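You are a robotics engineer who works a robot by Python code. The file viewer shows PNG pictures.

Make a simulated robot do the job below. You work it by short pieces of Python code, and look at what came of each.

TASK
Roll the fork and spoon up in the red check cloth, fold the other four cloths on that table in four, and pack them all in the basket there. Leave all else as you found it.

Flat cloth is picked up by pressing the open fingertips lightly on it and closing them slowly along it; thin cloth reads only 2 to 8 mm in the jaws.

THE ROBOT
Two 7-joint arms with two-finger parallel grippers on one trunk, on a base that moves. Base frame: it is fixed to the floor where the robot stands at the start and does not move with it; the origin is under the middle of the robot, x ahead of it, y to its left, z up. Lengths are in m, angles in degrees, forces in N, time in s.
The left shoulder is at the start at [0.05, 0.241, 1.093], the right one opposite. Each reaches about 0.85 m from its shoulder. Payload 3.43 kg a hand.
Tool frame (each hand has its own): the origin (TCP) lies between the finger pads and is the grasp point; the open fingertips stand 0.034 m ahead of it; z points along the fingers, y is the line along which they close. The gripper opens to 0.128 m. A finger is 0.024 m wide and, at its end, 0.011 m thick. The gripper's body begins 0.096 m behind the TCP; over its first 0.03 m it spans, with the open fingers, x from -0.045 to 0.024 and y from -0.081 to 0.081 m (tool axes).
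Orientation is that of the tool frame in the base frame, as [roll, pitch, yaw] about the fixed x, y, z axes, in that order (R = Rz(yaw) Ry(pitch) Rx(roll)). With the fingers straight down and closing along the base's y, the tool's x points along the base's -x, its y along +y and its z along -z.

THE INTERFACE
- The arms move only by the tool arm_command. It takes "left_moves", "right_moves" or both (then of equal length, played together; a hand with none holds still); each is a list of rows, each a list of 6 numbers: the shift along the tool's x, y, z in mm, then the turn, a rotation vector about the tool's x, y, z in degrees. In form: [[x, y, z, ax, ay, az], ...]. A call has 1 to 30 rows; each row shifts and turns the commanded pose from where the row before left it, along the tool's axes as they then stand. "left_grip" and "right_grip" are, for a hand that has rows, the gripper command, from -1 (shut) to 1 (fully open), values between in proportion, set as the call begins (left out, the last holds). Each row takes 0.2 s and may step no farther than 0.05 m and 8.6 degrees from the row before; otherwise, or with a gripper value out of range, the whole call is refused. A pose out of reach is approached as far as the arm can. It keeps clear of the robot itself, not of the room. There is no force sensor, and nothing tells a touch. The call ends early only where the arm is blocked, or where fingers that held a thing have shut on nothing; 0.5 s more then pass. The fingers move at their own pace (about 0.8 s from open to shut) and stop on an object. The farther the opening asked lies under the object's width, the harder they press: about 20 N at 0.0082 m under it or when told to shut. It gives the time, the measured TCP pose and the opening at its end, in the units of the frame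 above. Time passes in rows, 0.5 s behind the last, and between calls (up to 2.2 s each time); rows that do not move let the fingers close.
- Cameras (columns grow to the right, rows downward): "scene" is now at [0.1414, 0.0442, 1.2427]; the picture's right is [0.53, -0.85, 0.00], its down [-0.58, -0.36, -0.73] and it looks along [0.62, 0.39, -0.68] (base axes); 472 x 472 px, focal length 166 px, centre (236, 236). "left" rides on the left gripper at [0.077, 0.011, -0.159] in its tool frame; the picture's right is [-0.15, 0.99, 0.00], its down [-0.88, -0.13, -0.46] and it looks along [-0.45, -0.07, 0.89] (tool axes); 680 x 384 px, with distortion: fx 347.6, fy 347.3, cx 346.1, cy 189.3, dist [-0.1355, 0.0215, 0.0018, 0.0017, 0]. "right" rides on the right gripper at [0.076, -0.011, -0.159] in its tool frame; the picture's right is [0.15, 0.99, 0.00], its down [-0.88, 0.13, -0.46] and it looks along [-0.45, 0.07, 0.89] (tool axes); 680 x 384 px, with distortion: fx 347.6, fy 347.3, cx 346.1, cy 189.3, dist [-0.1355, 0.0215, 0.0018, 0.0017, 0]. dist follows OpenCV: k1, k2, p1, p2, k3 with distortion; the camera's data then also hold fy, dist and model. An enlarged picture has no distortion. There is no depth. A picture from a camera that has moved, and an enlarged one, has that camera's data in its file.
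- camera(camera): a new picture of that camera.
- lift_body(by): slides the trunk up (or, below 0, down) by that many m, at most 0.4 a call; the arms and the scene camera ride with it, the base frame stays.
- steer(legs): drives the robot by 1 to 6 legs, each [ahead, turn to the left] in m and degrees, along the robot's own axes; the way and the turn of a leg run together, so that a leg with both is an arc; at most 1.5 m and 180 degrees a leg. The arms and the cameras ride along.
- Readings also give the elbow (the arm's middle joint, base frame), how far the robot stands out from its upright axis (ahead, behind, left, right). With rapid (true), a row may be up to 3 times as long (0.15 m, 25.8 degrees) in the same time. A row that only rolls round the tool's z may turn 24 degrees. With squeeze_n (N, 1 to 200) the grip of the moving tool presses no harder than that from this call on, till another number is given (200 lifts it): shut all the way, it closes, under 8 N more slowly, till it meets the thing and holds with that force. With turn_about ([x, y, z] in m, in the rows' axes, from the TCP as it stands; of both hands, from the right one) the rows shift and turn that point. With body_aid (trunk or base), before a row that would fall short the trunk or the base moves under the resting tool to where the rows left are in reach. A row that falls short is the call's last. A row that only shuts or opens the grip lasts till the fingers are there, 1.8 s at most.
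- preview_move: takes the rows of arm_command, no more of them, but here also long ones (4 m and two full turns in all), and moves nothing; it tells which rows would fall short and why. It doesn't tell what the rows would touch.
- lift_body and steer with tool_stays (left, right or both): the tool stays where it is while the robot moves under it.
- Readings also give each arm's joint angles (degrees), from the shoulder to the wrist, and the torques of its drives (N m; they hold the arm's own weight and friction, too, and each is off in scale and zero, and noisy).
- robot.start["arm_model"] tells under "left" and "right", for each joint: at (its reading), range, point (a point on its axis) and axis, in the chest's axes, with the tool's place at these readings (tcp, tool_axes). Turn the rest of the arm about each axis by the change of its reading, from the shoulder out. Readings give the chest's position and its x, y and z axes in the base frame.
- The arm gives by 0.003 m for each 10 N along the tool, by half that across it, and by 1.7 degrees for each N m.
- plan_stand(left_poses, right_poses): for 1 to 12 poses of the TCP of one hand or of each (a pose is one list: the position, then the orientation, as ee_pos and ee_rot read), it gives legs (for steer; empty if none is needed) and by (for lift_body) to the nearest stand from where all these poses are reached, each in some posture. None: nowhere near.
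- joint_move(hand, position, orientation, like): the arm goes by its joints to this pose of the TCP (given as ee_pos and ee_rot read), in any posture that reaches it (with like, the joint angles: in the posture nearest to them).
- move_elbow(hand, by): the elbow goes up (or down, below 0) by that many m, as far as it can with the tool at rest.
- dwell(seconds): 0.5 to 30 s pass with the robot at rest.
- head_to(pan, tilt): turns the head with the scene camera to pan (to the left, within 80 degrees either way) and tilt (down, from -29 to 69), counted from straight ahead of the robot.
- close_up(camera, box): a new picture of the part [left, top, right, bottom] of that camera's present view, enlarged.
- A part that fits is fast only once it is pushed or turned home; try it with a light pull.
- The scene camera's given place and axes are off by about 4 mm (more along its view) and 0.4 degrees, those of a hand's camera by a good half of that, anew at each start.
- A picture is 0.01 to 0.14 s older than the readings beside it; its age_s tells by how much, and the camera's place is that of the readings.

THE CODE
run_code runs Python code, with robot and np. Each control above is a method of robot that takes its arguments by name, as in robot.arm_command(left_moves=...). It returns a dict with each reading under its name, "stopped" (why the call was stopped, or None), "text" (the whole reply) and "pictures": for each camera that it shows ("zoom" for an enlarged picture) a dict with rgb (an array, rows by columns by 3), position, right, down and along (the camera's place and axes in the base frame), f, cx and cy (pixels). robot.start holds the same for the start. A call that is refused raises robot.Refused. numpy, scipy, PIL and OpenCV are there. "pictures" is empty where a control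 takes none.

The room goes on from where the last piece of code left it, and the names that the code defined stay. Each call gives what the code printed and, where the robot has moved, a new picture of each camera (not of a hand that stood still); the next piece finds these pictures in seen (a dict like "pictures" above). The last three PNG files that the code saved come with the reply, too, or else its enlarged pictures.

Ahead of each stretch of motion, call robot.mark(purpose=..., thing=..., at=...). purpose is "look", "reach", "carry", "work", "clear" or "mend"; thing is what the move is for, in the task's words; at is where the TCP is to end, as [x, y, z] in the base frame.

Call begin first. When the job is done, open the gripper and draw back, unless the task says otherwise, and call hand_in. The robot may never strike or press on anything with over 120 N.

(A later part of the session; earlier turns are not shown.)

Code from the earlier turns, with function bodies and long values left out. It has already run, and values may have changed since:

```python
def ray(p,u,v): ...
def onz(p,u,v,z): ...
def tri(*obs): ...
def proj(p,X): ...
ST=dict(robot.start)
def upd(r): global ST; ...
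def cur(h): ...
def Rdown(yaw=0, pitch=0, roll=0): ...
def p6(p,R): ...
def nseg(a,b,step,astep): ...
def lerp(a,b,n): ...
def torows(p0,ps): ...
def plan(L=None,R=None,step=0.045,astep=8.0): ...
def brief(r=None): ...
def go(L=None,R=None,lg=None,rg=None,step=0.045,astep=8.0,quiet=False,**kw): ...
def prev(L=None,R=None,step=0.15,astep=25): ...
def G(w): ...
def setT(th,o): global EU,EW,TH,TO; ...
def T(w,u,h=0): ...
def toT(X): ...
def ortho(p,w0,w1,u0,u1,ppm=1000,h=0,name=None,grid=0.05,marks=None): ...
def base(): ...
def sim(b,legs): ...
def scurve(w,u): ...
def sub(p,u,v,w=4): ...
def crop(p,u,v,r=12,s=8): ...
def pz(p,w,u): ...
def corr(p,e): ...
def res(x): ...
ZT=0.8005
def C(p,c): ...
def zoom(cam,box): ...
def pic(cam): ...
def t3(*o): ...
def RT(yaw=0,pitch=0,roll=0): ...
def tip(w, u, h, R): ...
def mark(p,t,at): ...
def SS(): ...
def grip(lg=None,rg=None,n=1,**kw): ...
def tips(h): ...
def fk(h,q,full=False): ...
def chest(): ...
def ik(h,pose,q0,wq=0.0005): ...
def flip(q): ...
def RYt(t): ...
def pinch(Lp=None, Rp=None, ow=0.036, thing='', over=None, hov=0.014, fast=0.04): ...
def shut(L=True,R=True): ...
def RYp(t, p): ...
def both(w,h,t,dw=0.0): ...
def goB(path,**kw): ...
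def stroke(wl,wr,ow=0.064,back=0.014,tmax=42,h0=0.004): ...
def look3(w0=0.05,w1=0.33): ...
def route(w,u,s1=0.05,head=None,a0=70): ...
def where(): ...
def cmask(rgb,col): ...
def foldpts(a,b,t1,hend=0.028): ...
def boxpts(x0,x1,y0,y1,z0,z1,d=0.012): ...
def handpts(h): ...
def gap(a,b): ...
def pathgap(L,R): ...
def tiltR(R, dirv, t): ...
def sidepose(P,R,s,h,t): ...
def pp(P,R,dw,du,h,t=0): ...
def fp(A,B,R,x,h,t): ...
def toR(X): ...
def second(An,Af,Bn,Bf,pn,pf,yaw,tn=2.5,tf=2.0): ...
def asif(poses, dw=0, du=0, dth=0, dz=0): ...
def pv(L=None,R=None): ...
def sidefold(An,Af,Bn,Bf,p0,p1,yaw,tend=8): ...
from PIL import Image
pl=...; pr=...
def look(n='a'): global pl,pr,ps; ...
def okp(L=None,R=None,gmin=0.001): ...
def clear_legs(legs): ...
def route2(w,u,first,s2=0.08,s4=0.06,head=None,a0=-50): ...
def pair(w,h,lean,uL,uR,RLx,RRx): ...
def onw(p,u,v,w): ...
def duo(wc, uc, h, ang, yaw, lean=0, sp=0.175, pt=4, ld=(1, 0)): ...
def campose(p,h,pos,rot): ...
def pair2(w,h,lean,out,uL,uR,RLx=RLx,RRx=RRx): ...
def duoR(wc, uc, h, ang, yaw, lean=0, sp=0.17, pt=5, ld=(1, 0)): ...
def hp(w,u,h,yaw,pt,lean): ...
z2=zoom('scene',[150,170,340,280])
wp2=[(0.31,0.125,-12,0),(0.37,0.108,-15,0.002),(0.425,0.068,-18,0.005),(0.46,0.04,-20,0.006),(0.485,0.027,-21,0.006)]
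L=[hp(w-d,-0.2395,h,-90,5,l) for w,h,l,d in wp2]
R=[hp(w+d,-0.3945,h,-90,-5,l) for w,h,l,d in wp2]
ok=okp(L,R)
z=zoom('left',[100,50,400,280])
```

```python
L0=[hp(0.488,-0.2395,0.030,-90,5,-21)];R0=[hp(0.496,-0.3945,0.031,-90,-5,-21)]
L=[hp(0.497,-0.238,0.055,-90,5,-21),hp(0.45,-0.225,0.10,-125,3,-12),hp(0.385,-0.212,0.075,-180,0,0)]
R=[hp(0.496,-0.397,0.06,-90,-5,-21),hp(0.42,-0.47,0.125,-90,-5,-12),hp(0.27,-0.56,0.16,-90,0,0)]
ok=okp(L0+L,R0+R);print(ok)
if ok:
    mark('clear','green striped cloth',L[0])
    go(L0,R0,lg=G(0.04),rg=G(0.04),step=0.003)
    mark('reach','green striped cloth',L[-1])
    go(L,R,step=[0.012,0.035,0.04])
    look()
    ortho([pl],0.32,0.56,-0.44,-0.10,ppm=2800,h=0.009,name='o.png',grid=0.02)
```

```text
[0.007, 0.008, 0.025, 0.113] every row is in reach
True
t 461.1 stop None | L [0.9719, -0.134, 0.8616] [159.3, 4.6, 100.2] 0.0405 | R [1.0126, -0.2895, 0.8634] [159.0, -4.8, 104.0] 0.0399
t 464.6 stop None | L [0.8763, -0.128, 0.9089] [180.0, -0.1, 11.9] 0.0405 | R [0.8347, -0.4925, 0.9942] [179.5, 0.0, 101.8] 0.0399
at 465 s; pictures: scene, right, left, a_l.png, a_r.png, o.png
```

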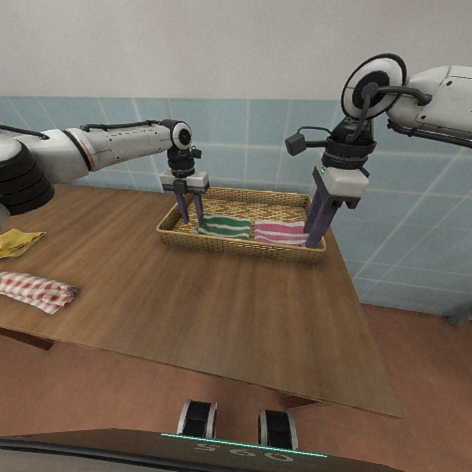

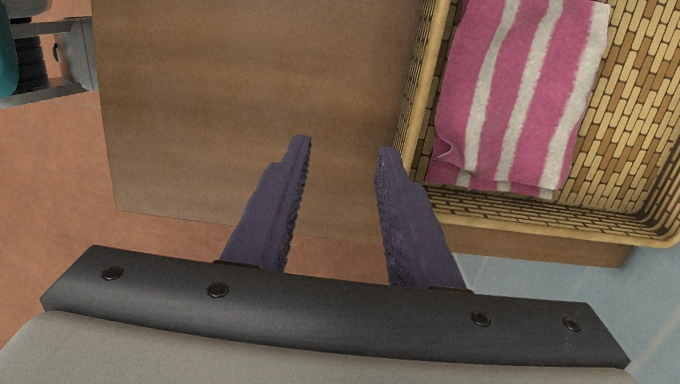

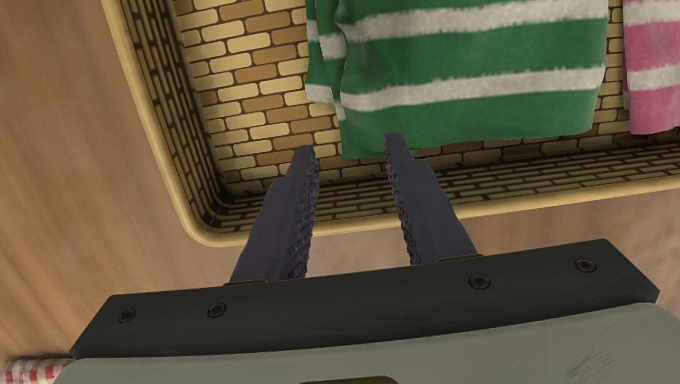

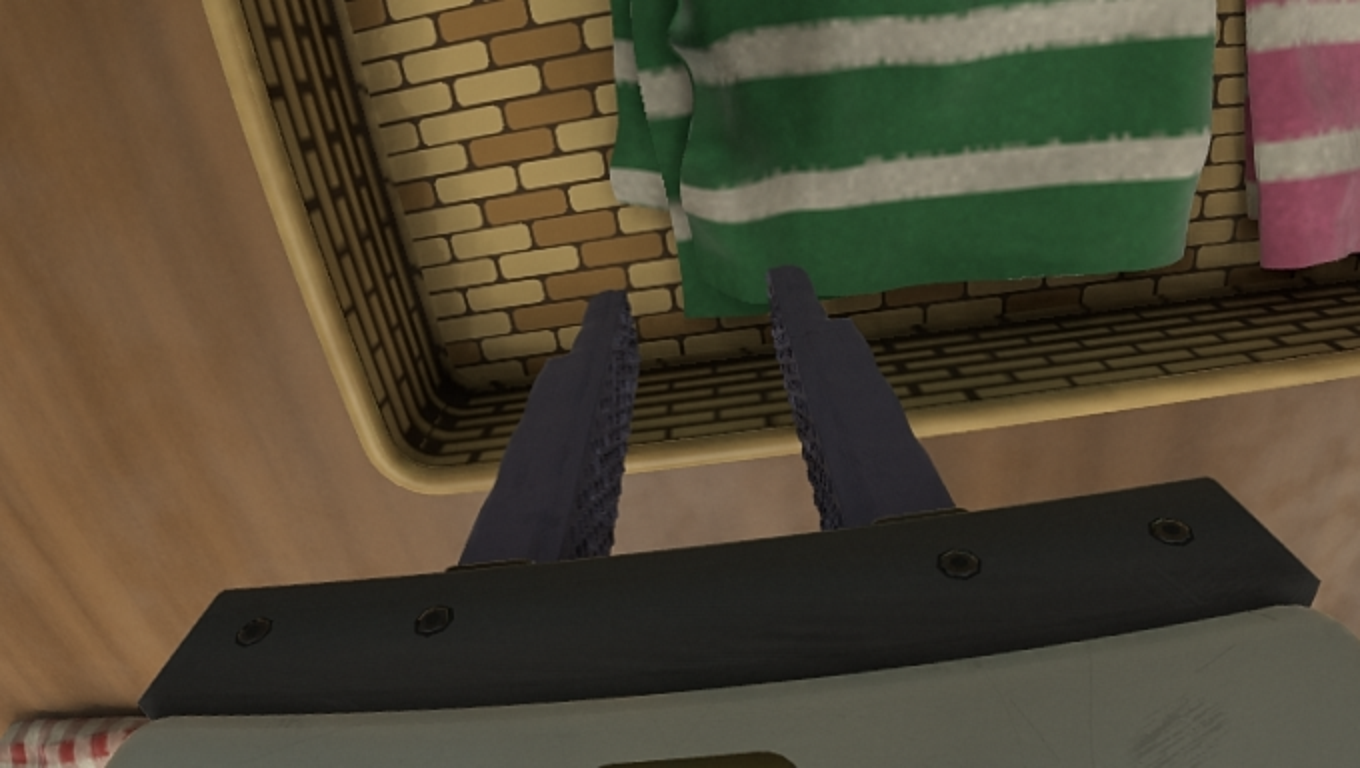

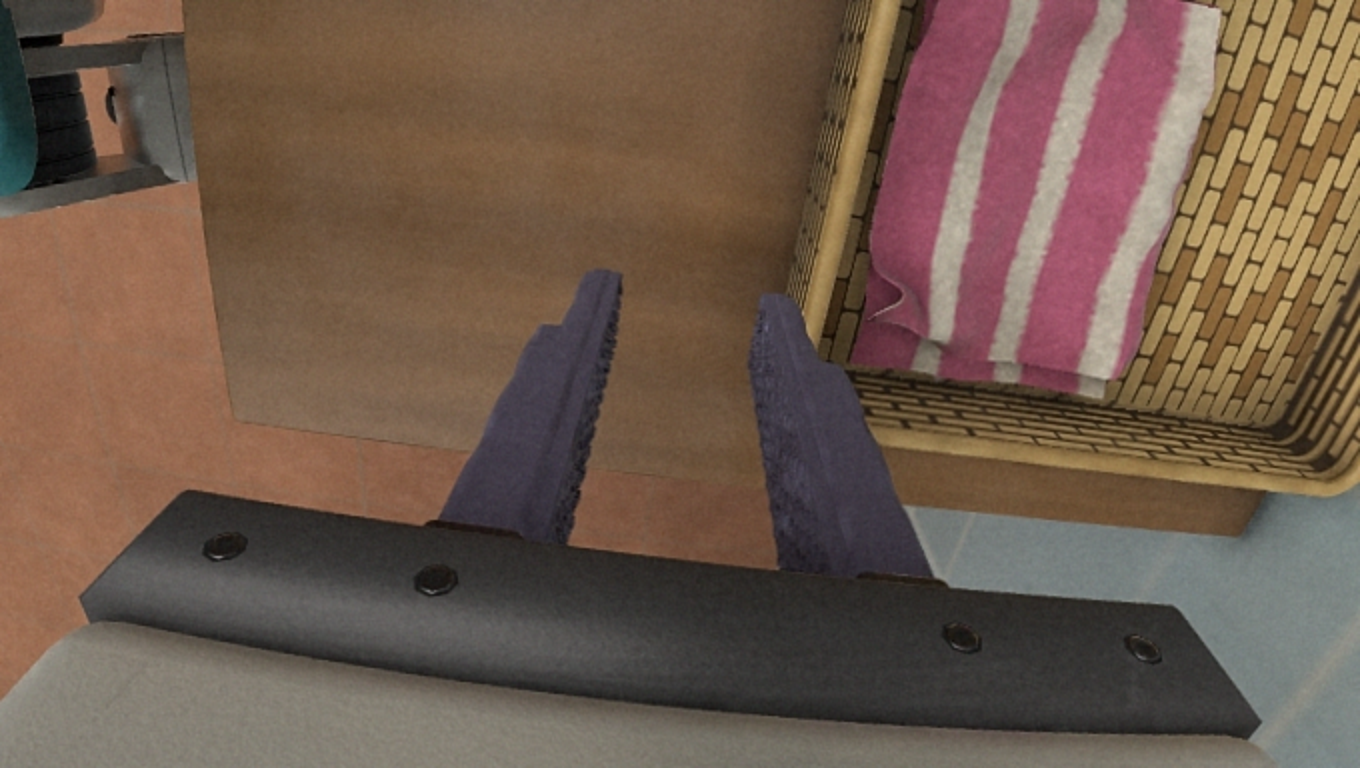

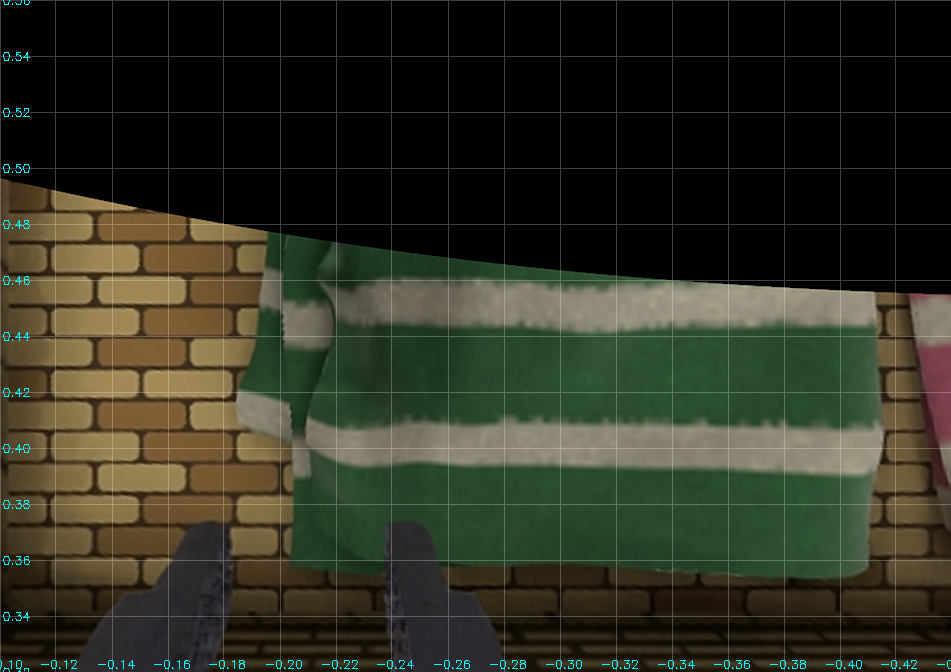

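```python
z=zoom('left',[280,40,460,190]); Image.fromarray(z['rgb']).save('z.png')
z2=zoom('scene',[185,200,265,255]); Image.fromarray(z2['rgb']).save('z2.png')
ortho([z],0.34,0.47,-0.29,-0.16,ppm=6000,h=0.009,name='o.png',grid=0.01)
```

```text
at 465 s; pictures: z.png, z2.png, o.png
```

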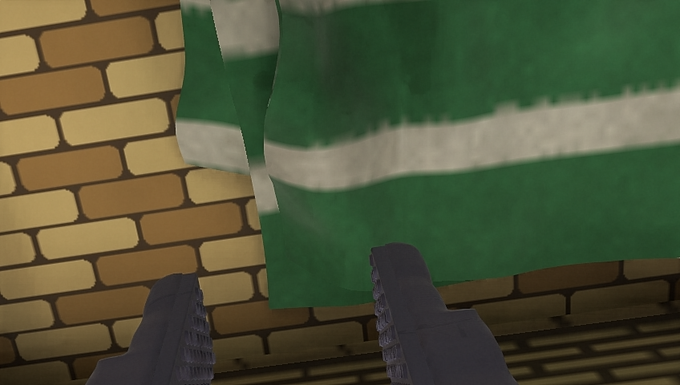

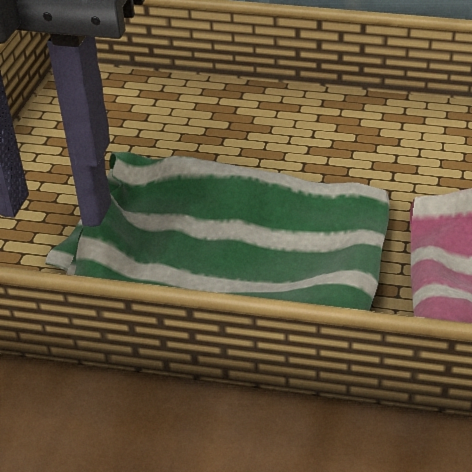

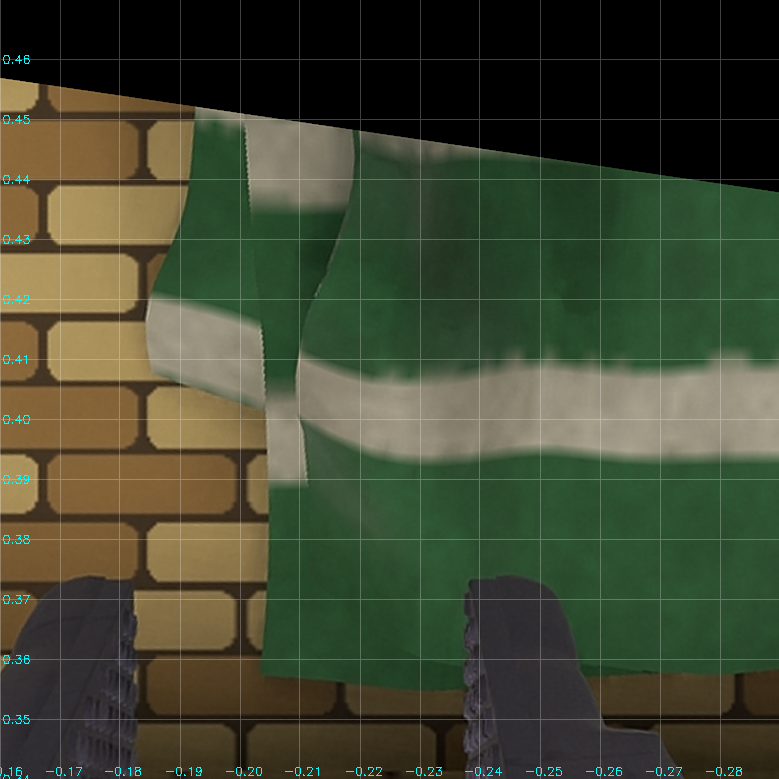

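```python
Rg=tiltR(RT(-180,0),(0,1),3)
L=[tip(0.371,-0.2135,0.03,Rg),tip(0.371,-0.2135,0.0058,Rg)]
ok=okp(L,None);print(ok)
if ok:
    mark('reach','green striped cloth',L[-1])
    go(L,None,step=[0.02,0.009])
    print(tips('left'))
    shut(True,False); grip(-1,None,squeeze_n=20)
    print(tips('left'))
    look()
```

```text
[0.196, 0.218] every row is in reach
True
t 466.2 stop None | L [0.864, -0.1316, 0.8426] [176.7, -0.2, 12.0] 0.0403 | R [0.8344, -0.4925, 0.9946] [179.8, 0.0, 101.8] 0.0399
[ 0.3715 -0.2142  0.0082]
t 469.3 stop None | L [0.8647, -0.1321, 0.8433] [176.8, -0.3, 11.8] 0.0051 | R [0.8344, -0.4926, 0.9945] [179.8, 0.0, 101.8] 0.0399
t 469.7 stop None | L [0.8643, -0.1321, 0.8433] [176.6, -0.6, 11.8] 0.0046 | R [0.8345, -0.4927, 0.9944] [179.8, 0.0, 101.8] 0.0399
[ 0.3719 -0.2148  0.0089]
at 470 s; pictures: scene, left, a_l.png, a_r.png
```

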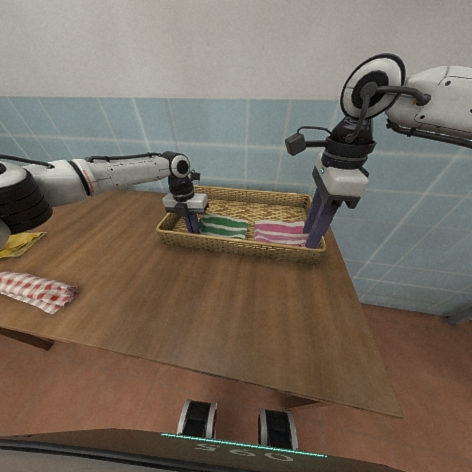

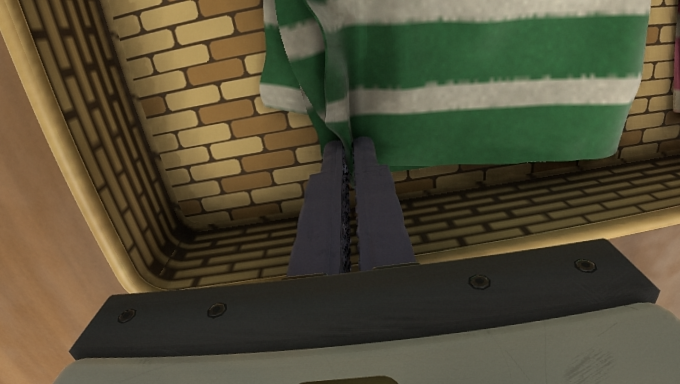

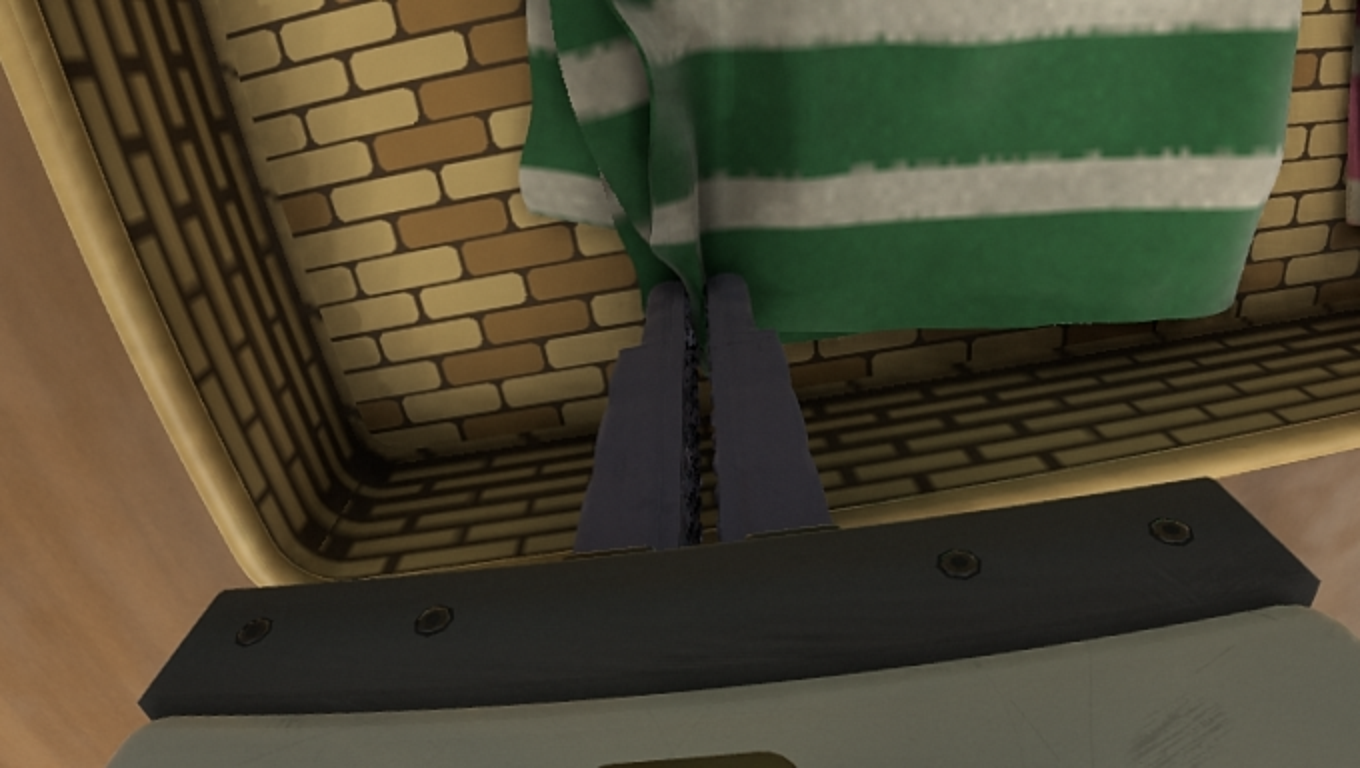

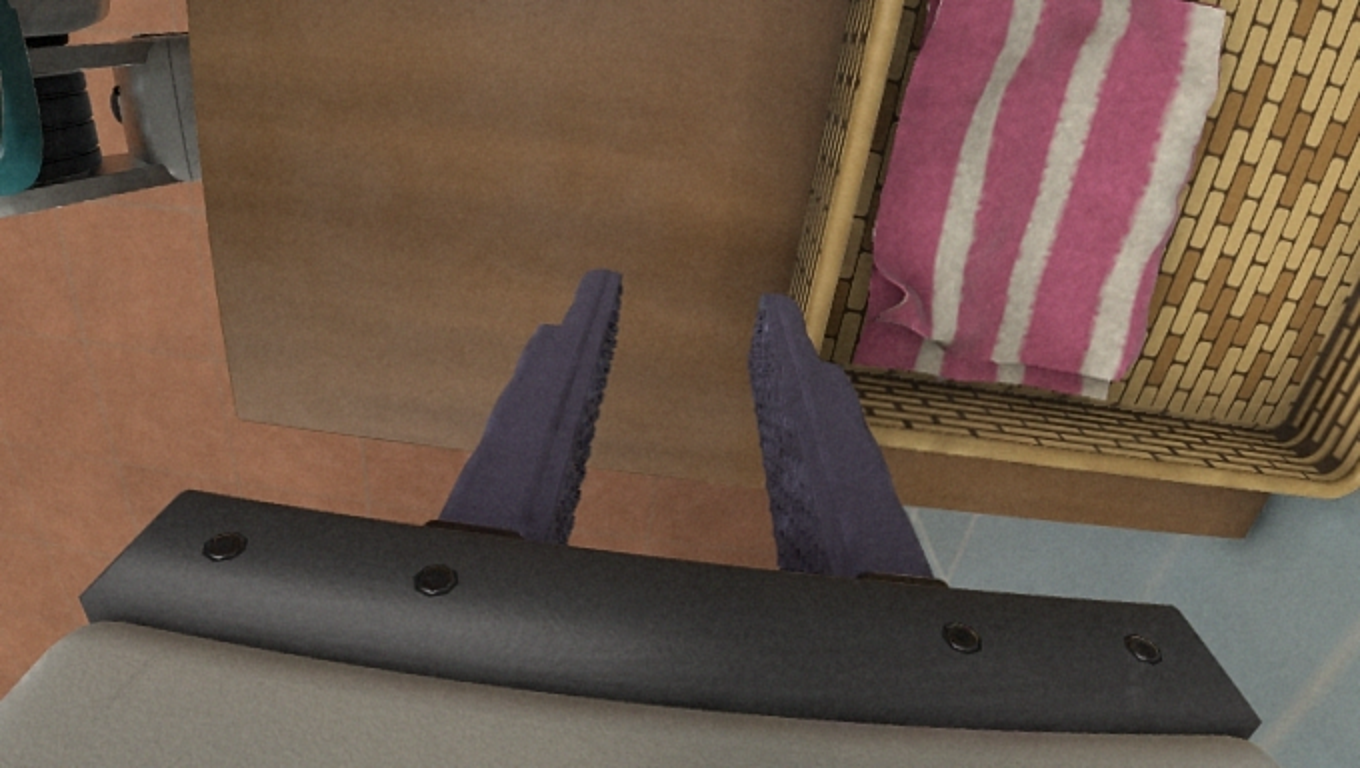

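```python
def Rl(yaw,lean): return tiltR(tiltR(RT(yaw,0),(0,1),3),(1,0),lean)
L=[tip(0.378,-0.215,0.03,Rl(-181,0)),tip(0.40,-0.215,0.045,Rl(-186,-3)),tip(0.43,-0.215,0.045,Rl(-191,-6))]
ok=okp(L,None);print(ok)
if ok:
    mark('work','green striped cloth',L[-1])
    go(L,None,step=0.012)
    look()
    z2=zoom('scene',[175,190,265,255]); Image.fromarray(z2['rgb']).save('z2.png')
```

```text
[0.217, 0.215, 0.217] every row is in reach
True
t 471.7 stop None | L [0.9178, -0.1203, 0.8758] [178.5, -6.1, 0.9] 0.0046 | R [0.8348, -0.4924, 0.9943] [179.8, 0.0, 101.8] 0.0399
at 472 s; pictures: scene, left, a_l.png, a_r.png, z2.png
```

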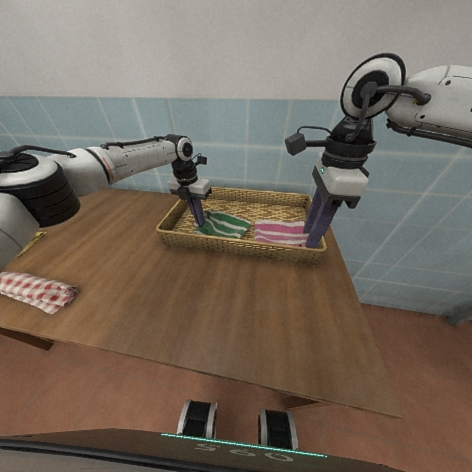

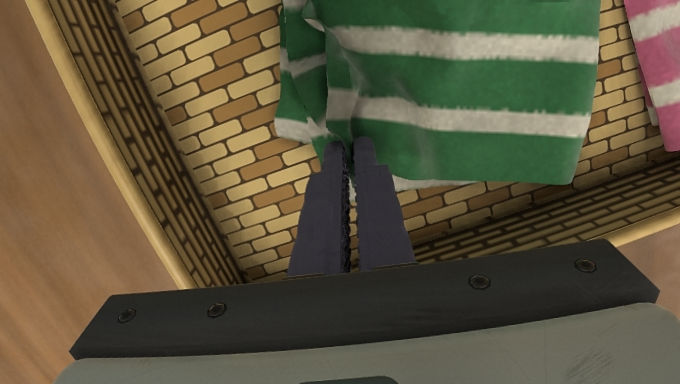

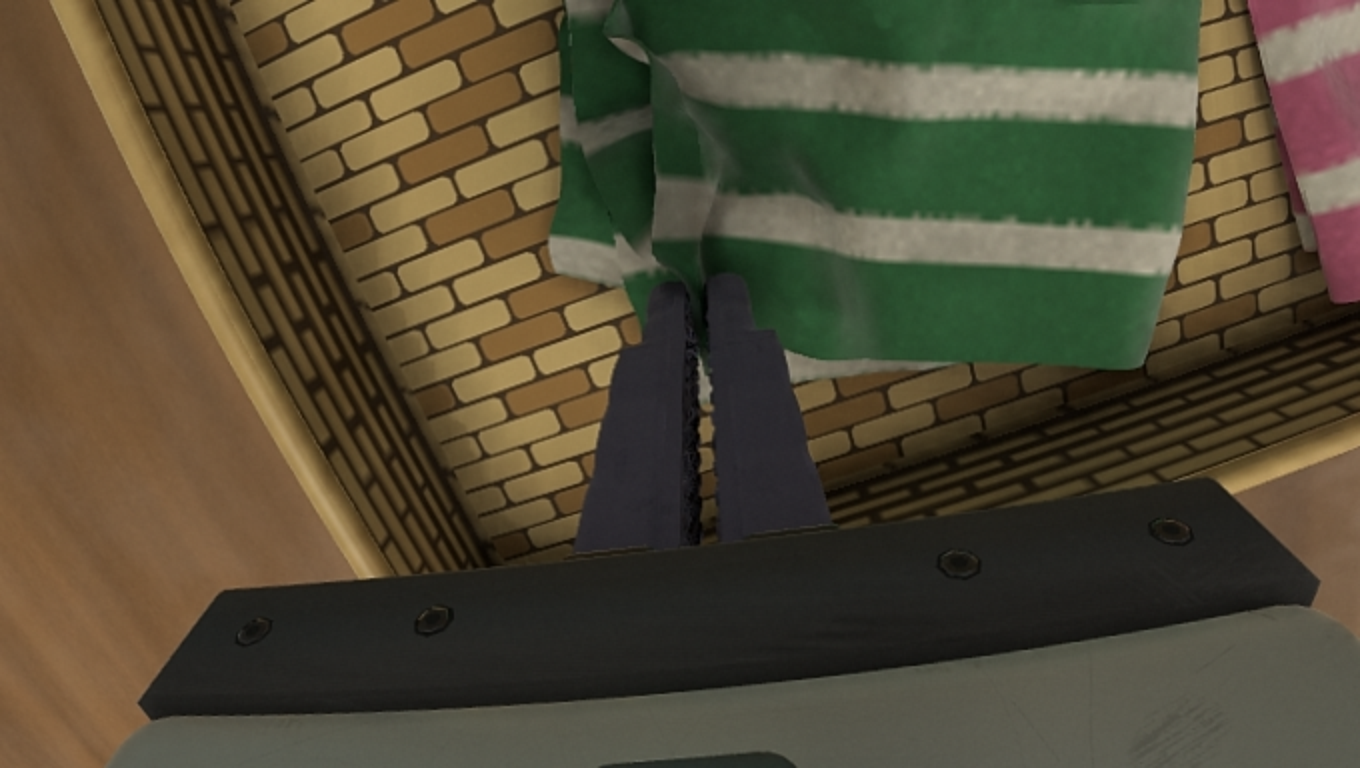

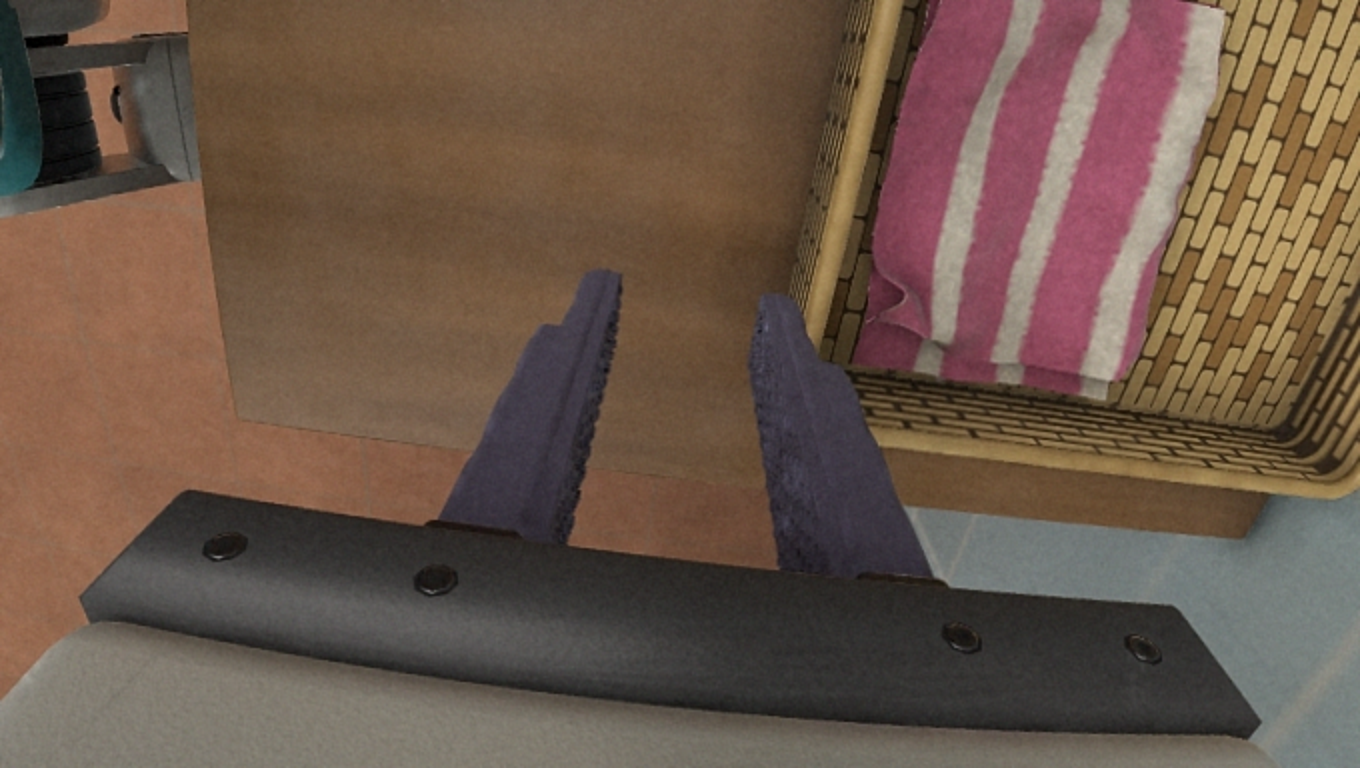

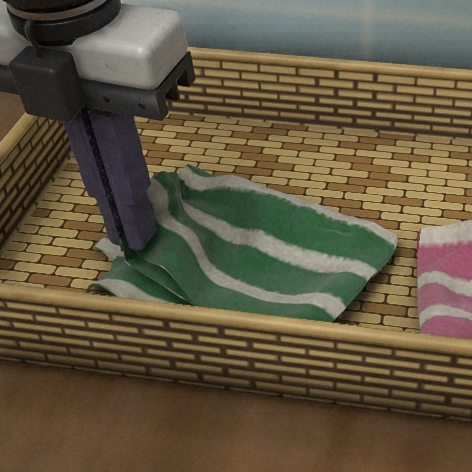

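```python
print('4th',toT(onz(pl,552/2,270/2,ZT+0.009)),'3rd',toT(onz(pl,705/2,403/2,ZT+0.011)),toT(onz(pl,790/2,383/2,ZT+0.011)),toT(onz(pl,950/2,368/2,ZT+0.011)), 'right corner',toT(onz(pl,1140/2,368/2,ZT+0.012)))
for nm,(x,y) in dict(c3=(88,290),c4=(95,245),ridgeL=(188,170),ridgeR=(397,238)).items(): print(nm,toT(onz(z2,x,y,ZT+0.012)))
ortho([z2],0.34,0.60,-0.46,-0.14,ppm=2800,h=0.012,name='o.png',grid=0.02)
```

```text
4th [ 0.4527 -0.1705  0.009 ] 3rd [ 0.3893 -0.2037  0.011 ] [ 0.3863 -0.235   0.011 ] [ 0.3722 -0.2917  0.011 ] right corner [ 0.3476 -0.3625  0.012 ]
c3 [ 0.3998 -0.1844  0.012 ]
c4 [ 0.4517 -0.1702  0.012 ]
ridgeL [ 0.5665 -0.212   0.012 ]
ridgeR [ 0.5022 -0.4021  0.012 ]
at 472 s; pictures: o.png
```

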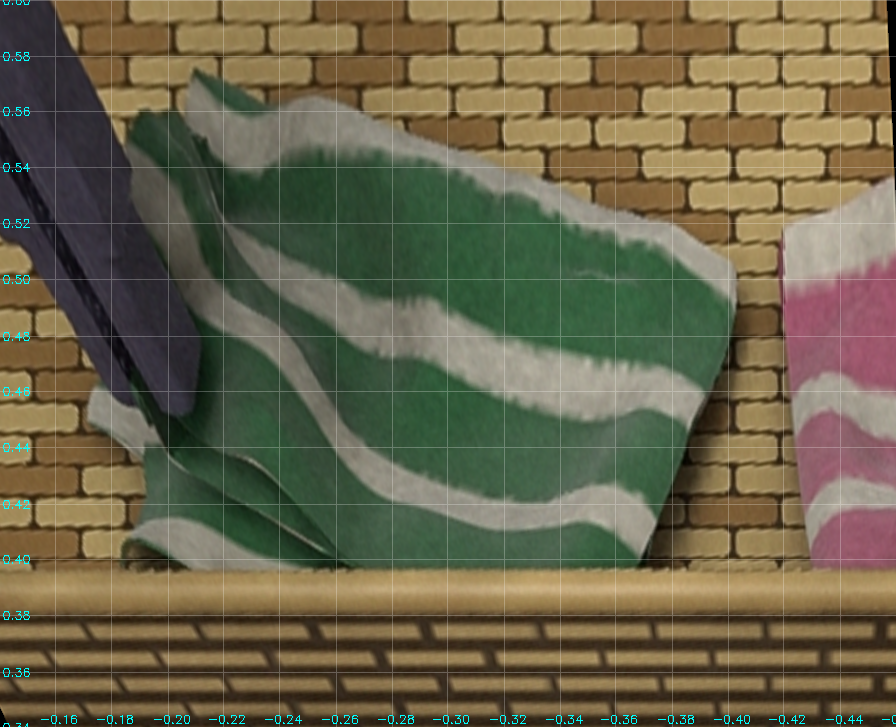

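```python
L=[tip(0.415,-0.214,0.028,Rl(-192,-4)),tip(0.408,-0.214,0.015,Rl(-192,-3))]
L2=[tip(0.408,-0.212,0.021,Rl(-192,-3))]
L3=[tip(0.408,-0.208,0.045,Rl(-192,-3)),tip(0.425,-0.192,0.07,Rl(-110,-4))]
ok=okp(L+L2+L3,None);print(ok)
if ok:
    mark('work','green striped cloth',L[-1])
    go(L,None,step=0.01)
    go(L2,None,lg=G(0.06),step=0.002)
    look()
    z2=zoom('scene',[175,190,265,255]); Image.fromarray(z2['rgb']).save('z2.png')
```

```text
[0.228, 0.23, 0.231, 0.226, 0.221] every row is in reach
True
t 472.8 stop None | L [0.8981, -0.1237, 0.8497] [177.5, -3.7, -0.1] 0.0046 | R [0.8348, -0.4924, 0.9942] [179.8, 0.0, 101.7] 0.0399
t 473.9 stop None | L [0.8976, -0.123, 0.8558] [177.9, -3.5, -0.1] 0.0599 | R [0.8348, -0.4924, 0.9943] [179.8, 0.0, 101.8] 0.0399
at 474 s; pictures: scene, left, a_l.png, a_r.png, z2.png
```

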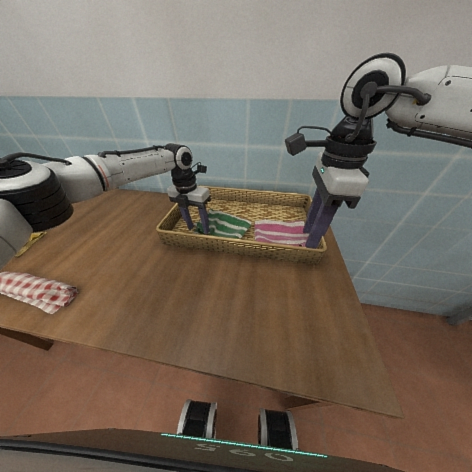

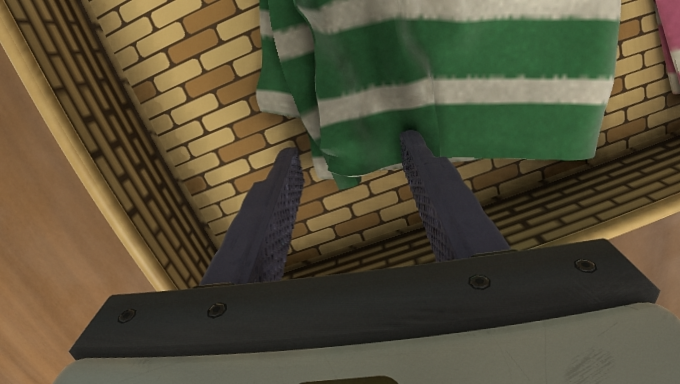

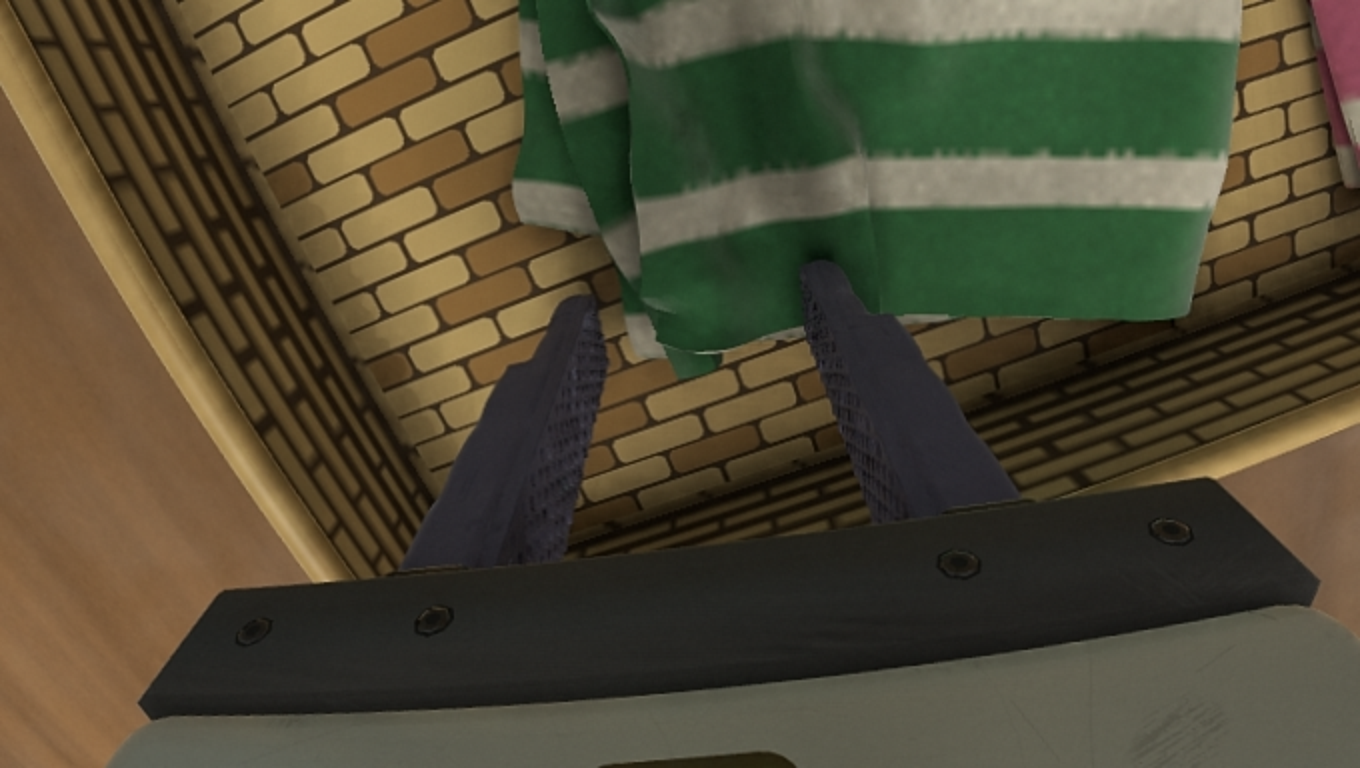

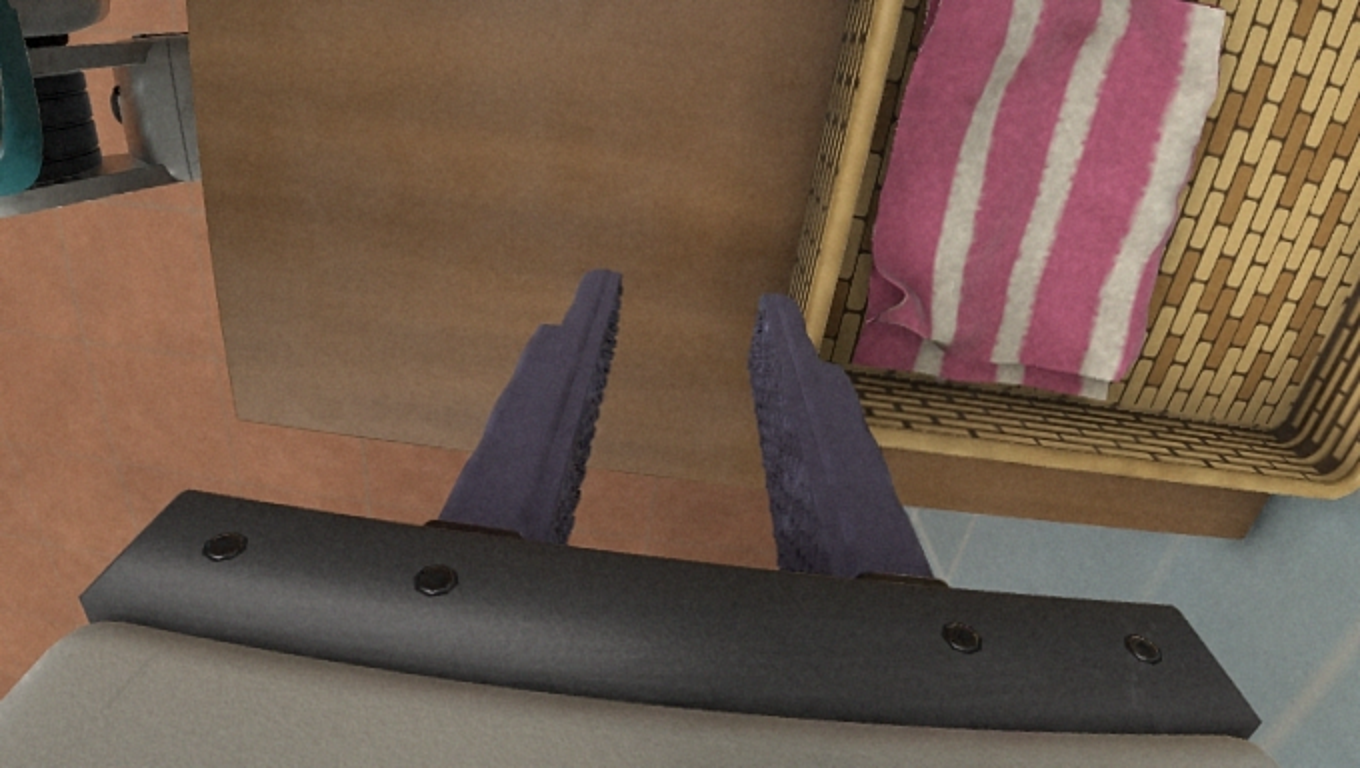

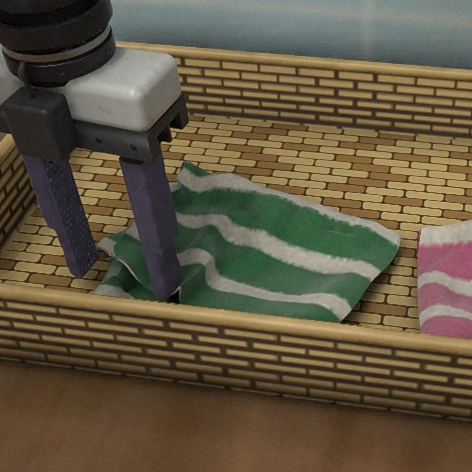

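```python
L3=[tip(0.409,-0.209,0.045,Rl(-188,-3)),tip(0.428,-0.190,0.06,tiltR(RT(-105,0),(1,0),-6))]
ok=okp(L3,None);print(ok)
if ok:
    mark('reach','green striped cloth',L3[-1])
    go(L3,None,step=[0.012,0.03],astep=15) if False else go(L3,None,step=[0.012,0.03])
    look()
    z2=zoom('scene',[175,190,265,255]); Image.fromarray(z2['rgb']).save('z2.png')
    ortho([pl],0.34,0.58,-0.30,-0.10,ppm=3800,h=0.009,name='o.png',grid=0.02)
```

```text
[0.223, 0.221] every row is in reach
True
t 476.8 stop None | L [0.912, -0.0987, 0.8938] [174.2, -1.3, 86.9] 0.0599 | R [0.8347, -0.4923, 0.9943] [179.8, 0.0, 101.8] 0.0399
at 477 s; pictures: scene, left, a_r.png, z2.png, o.png
```

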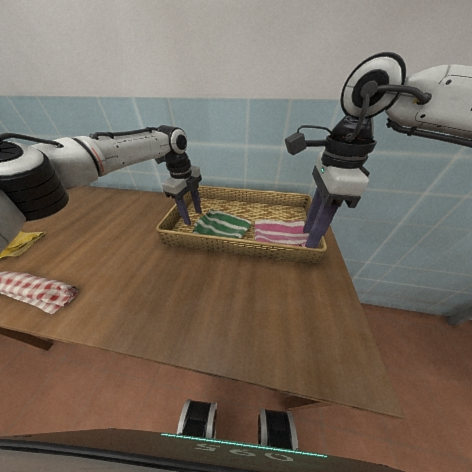

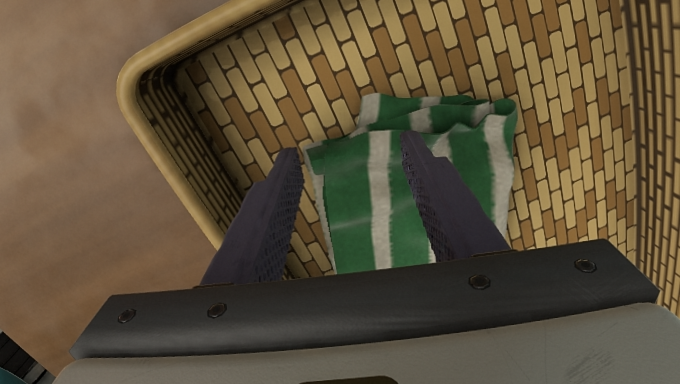

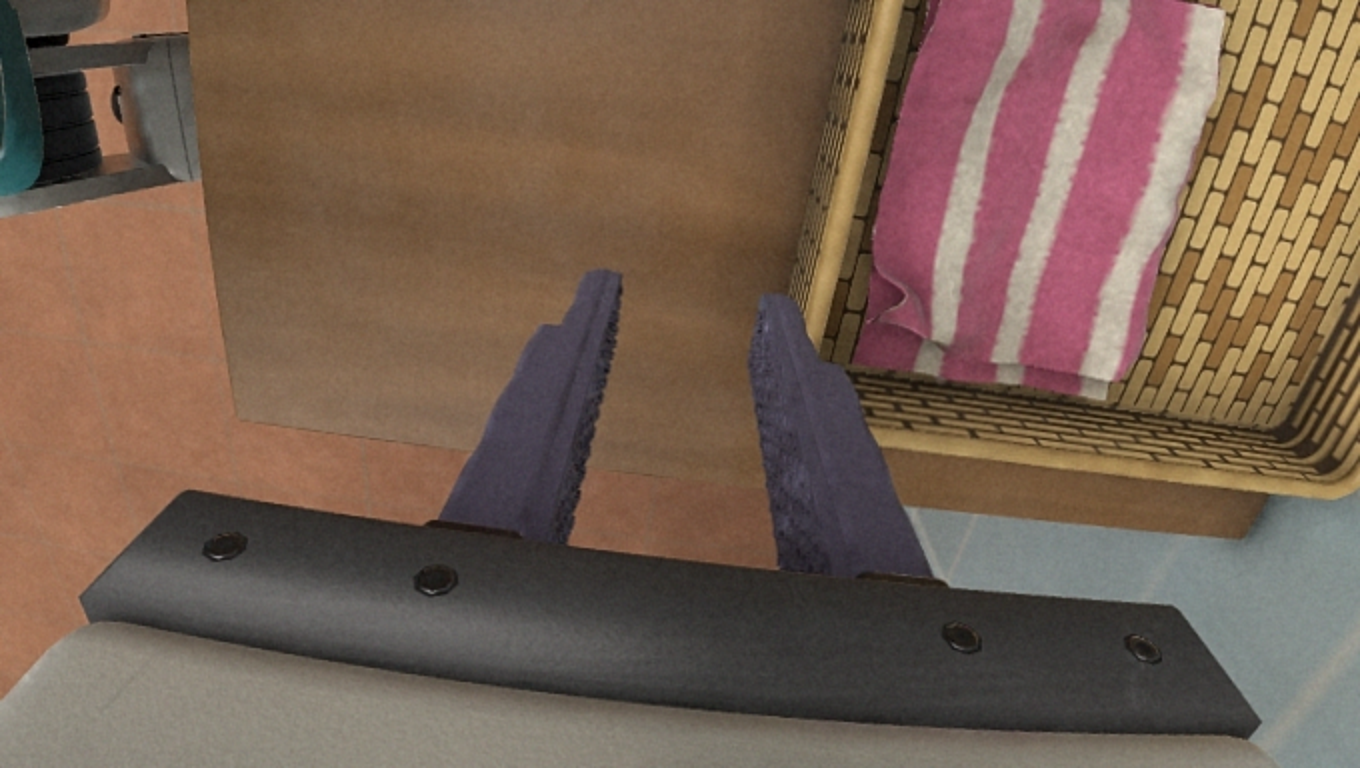

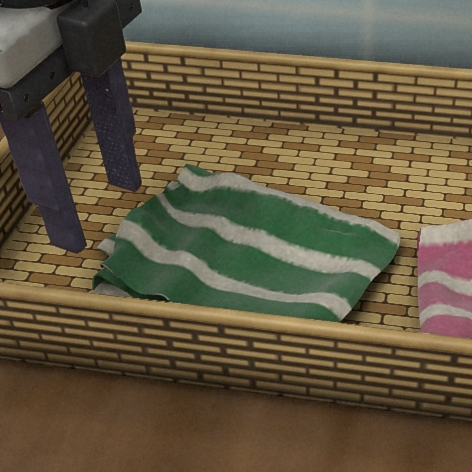

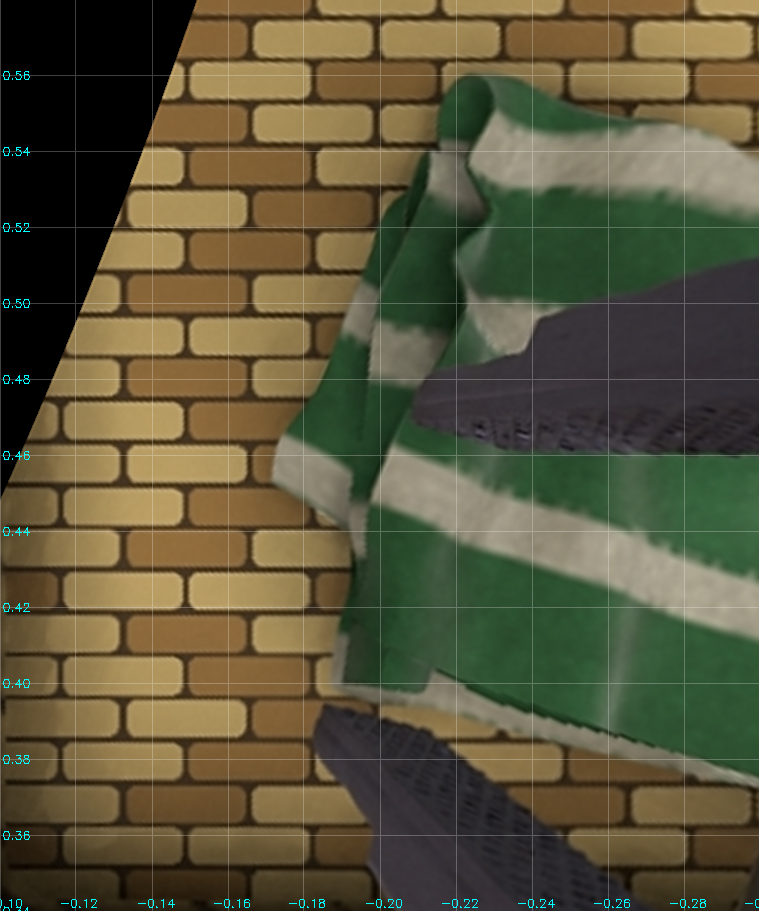

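```python
for lean in (3,2,0,-2):
    Rq=tiltR(RT(-76,0),(1,0),lean)
    print(lean,pv([tip(0.434,-0.187,0.03,Rq),tip(0.434,-0.187,0.006,Rq)],None)[:330])
z=zoom('left',[280,70,440,190]); Image.fromarray(z['rgb']).save('z.png')
```

```text
3 left hand would fall short: row 2, 3 (row 2: joint 4 at its end (1 is at the shoulder); short by 0.01 m and 9.0 degrees; no c
2 left hand would fall short: row 2, 3 (row 2: the arm is stretched; short by 0.008 m and 7.0 degrees; no clear posture reaches
0 every row is in reach
-2 every row is in reach
at 477 s; pictures: scene, z.png
```

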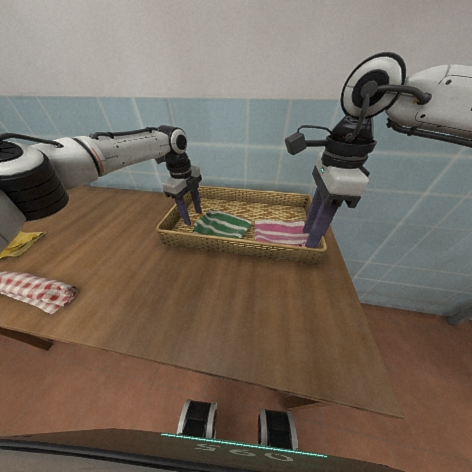

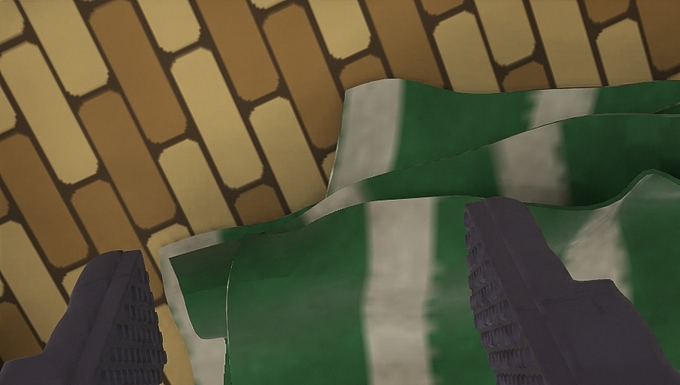

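```python
Rq=tiltR(RT(-76,0),(1,0),2.5)
P=[tip(0.434,-0.187,0.03,Rq),tip(0.434,-0.187,0.006,Rq)]
for dz in (-0.02,-0.04):
    print(dz,pv(asif(P,0,0,0,dz),None)[:200])
print([l for l in ST['text'].split('\n') if 'trunk' in l]); print({k:v for k,v in ST.items() if 'trunk' in k or 'chest pos' in k})
```

```text
-0.02 left hand would fall short: row 2, 3 (row 2: the arm is stretched; short by 0.005 m and 8.0 degrees; no clear posture reaches
-0.04 left hand would fall short: row 2, 3 (row 2: the arm is stretched; short by 0.006 m and 9.0 degrees; no clear posture reaches
['trunk travel left (down, up): [-0.264, 0.137]']
{'trunk travel left (down, up)': [-0.262, 0.139], 'chest position': [0.3484, -0.4871, 1.0899]}
at 477 s; pictures: scene
```

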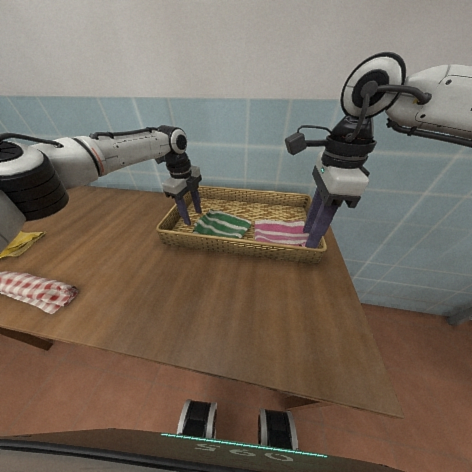

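```python
def Rq(l,yaw=-76): return tiltR(RT(yaw,0),(1,0),l)
L=[tip(0.433,-0.1875,0.028,Rq(-0.5)),tip(0.433,-0.1875,0.0075,Rq(-0.5))]
L2=[tip(0.424,-0.190,0.0072,Rq(1.0,-74)),tip(0.416,-0.192,0.0066,Rq(2.6,-72))]
ok=okp(L+L2,None);print(ok)
if ok:
    mark('reach','green striped cloth',L[-1])
    go(L,None,lg=G(0.04),step=[0.02,0.009]);print(tips('left'))
    look()
    z=zoom('left',[250,60,450,200]); Image.fromarray(z['rgb']).save('z.png')
```

```text
[0.228, 0.258, 0.261, 0.259] every row is in reach
True
t 478.6 stop None | L [0.9186, -0.0953, 0.8444] [179.5, 0.0, 115.7] 0.0399 | R [0.8343, -0.4927, 0.9947] [179.7, 0.0, 101.8] 0.0399
[ 0.4325 -0.1879  0.0099]
at 479 s; pictures: scene, left, a_l.png, a_r.png, z.png
```

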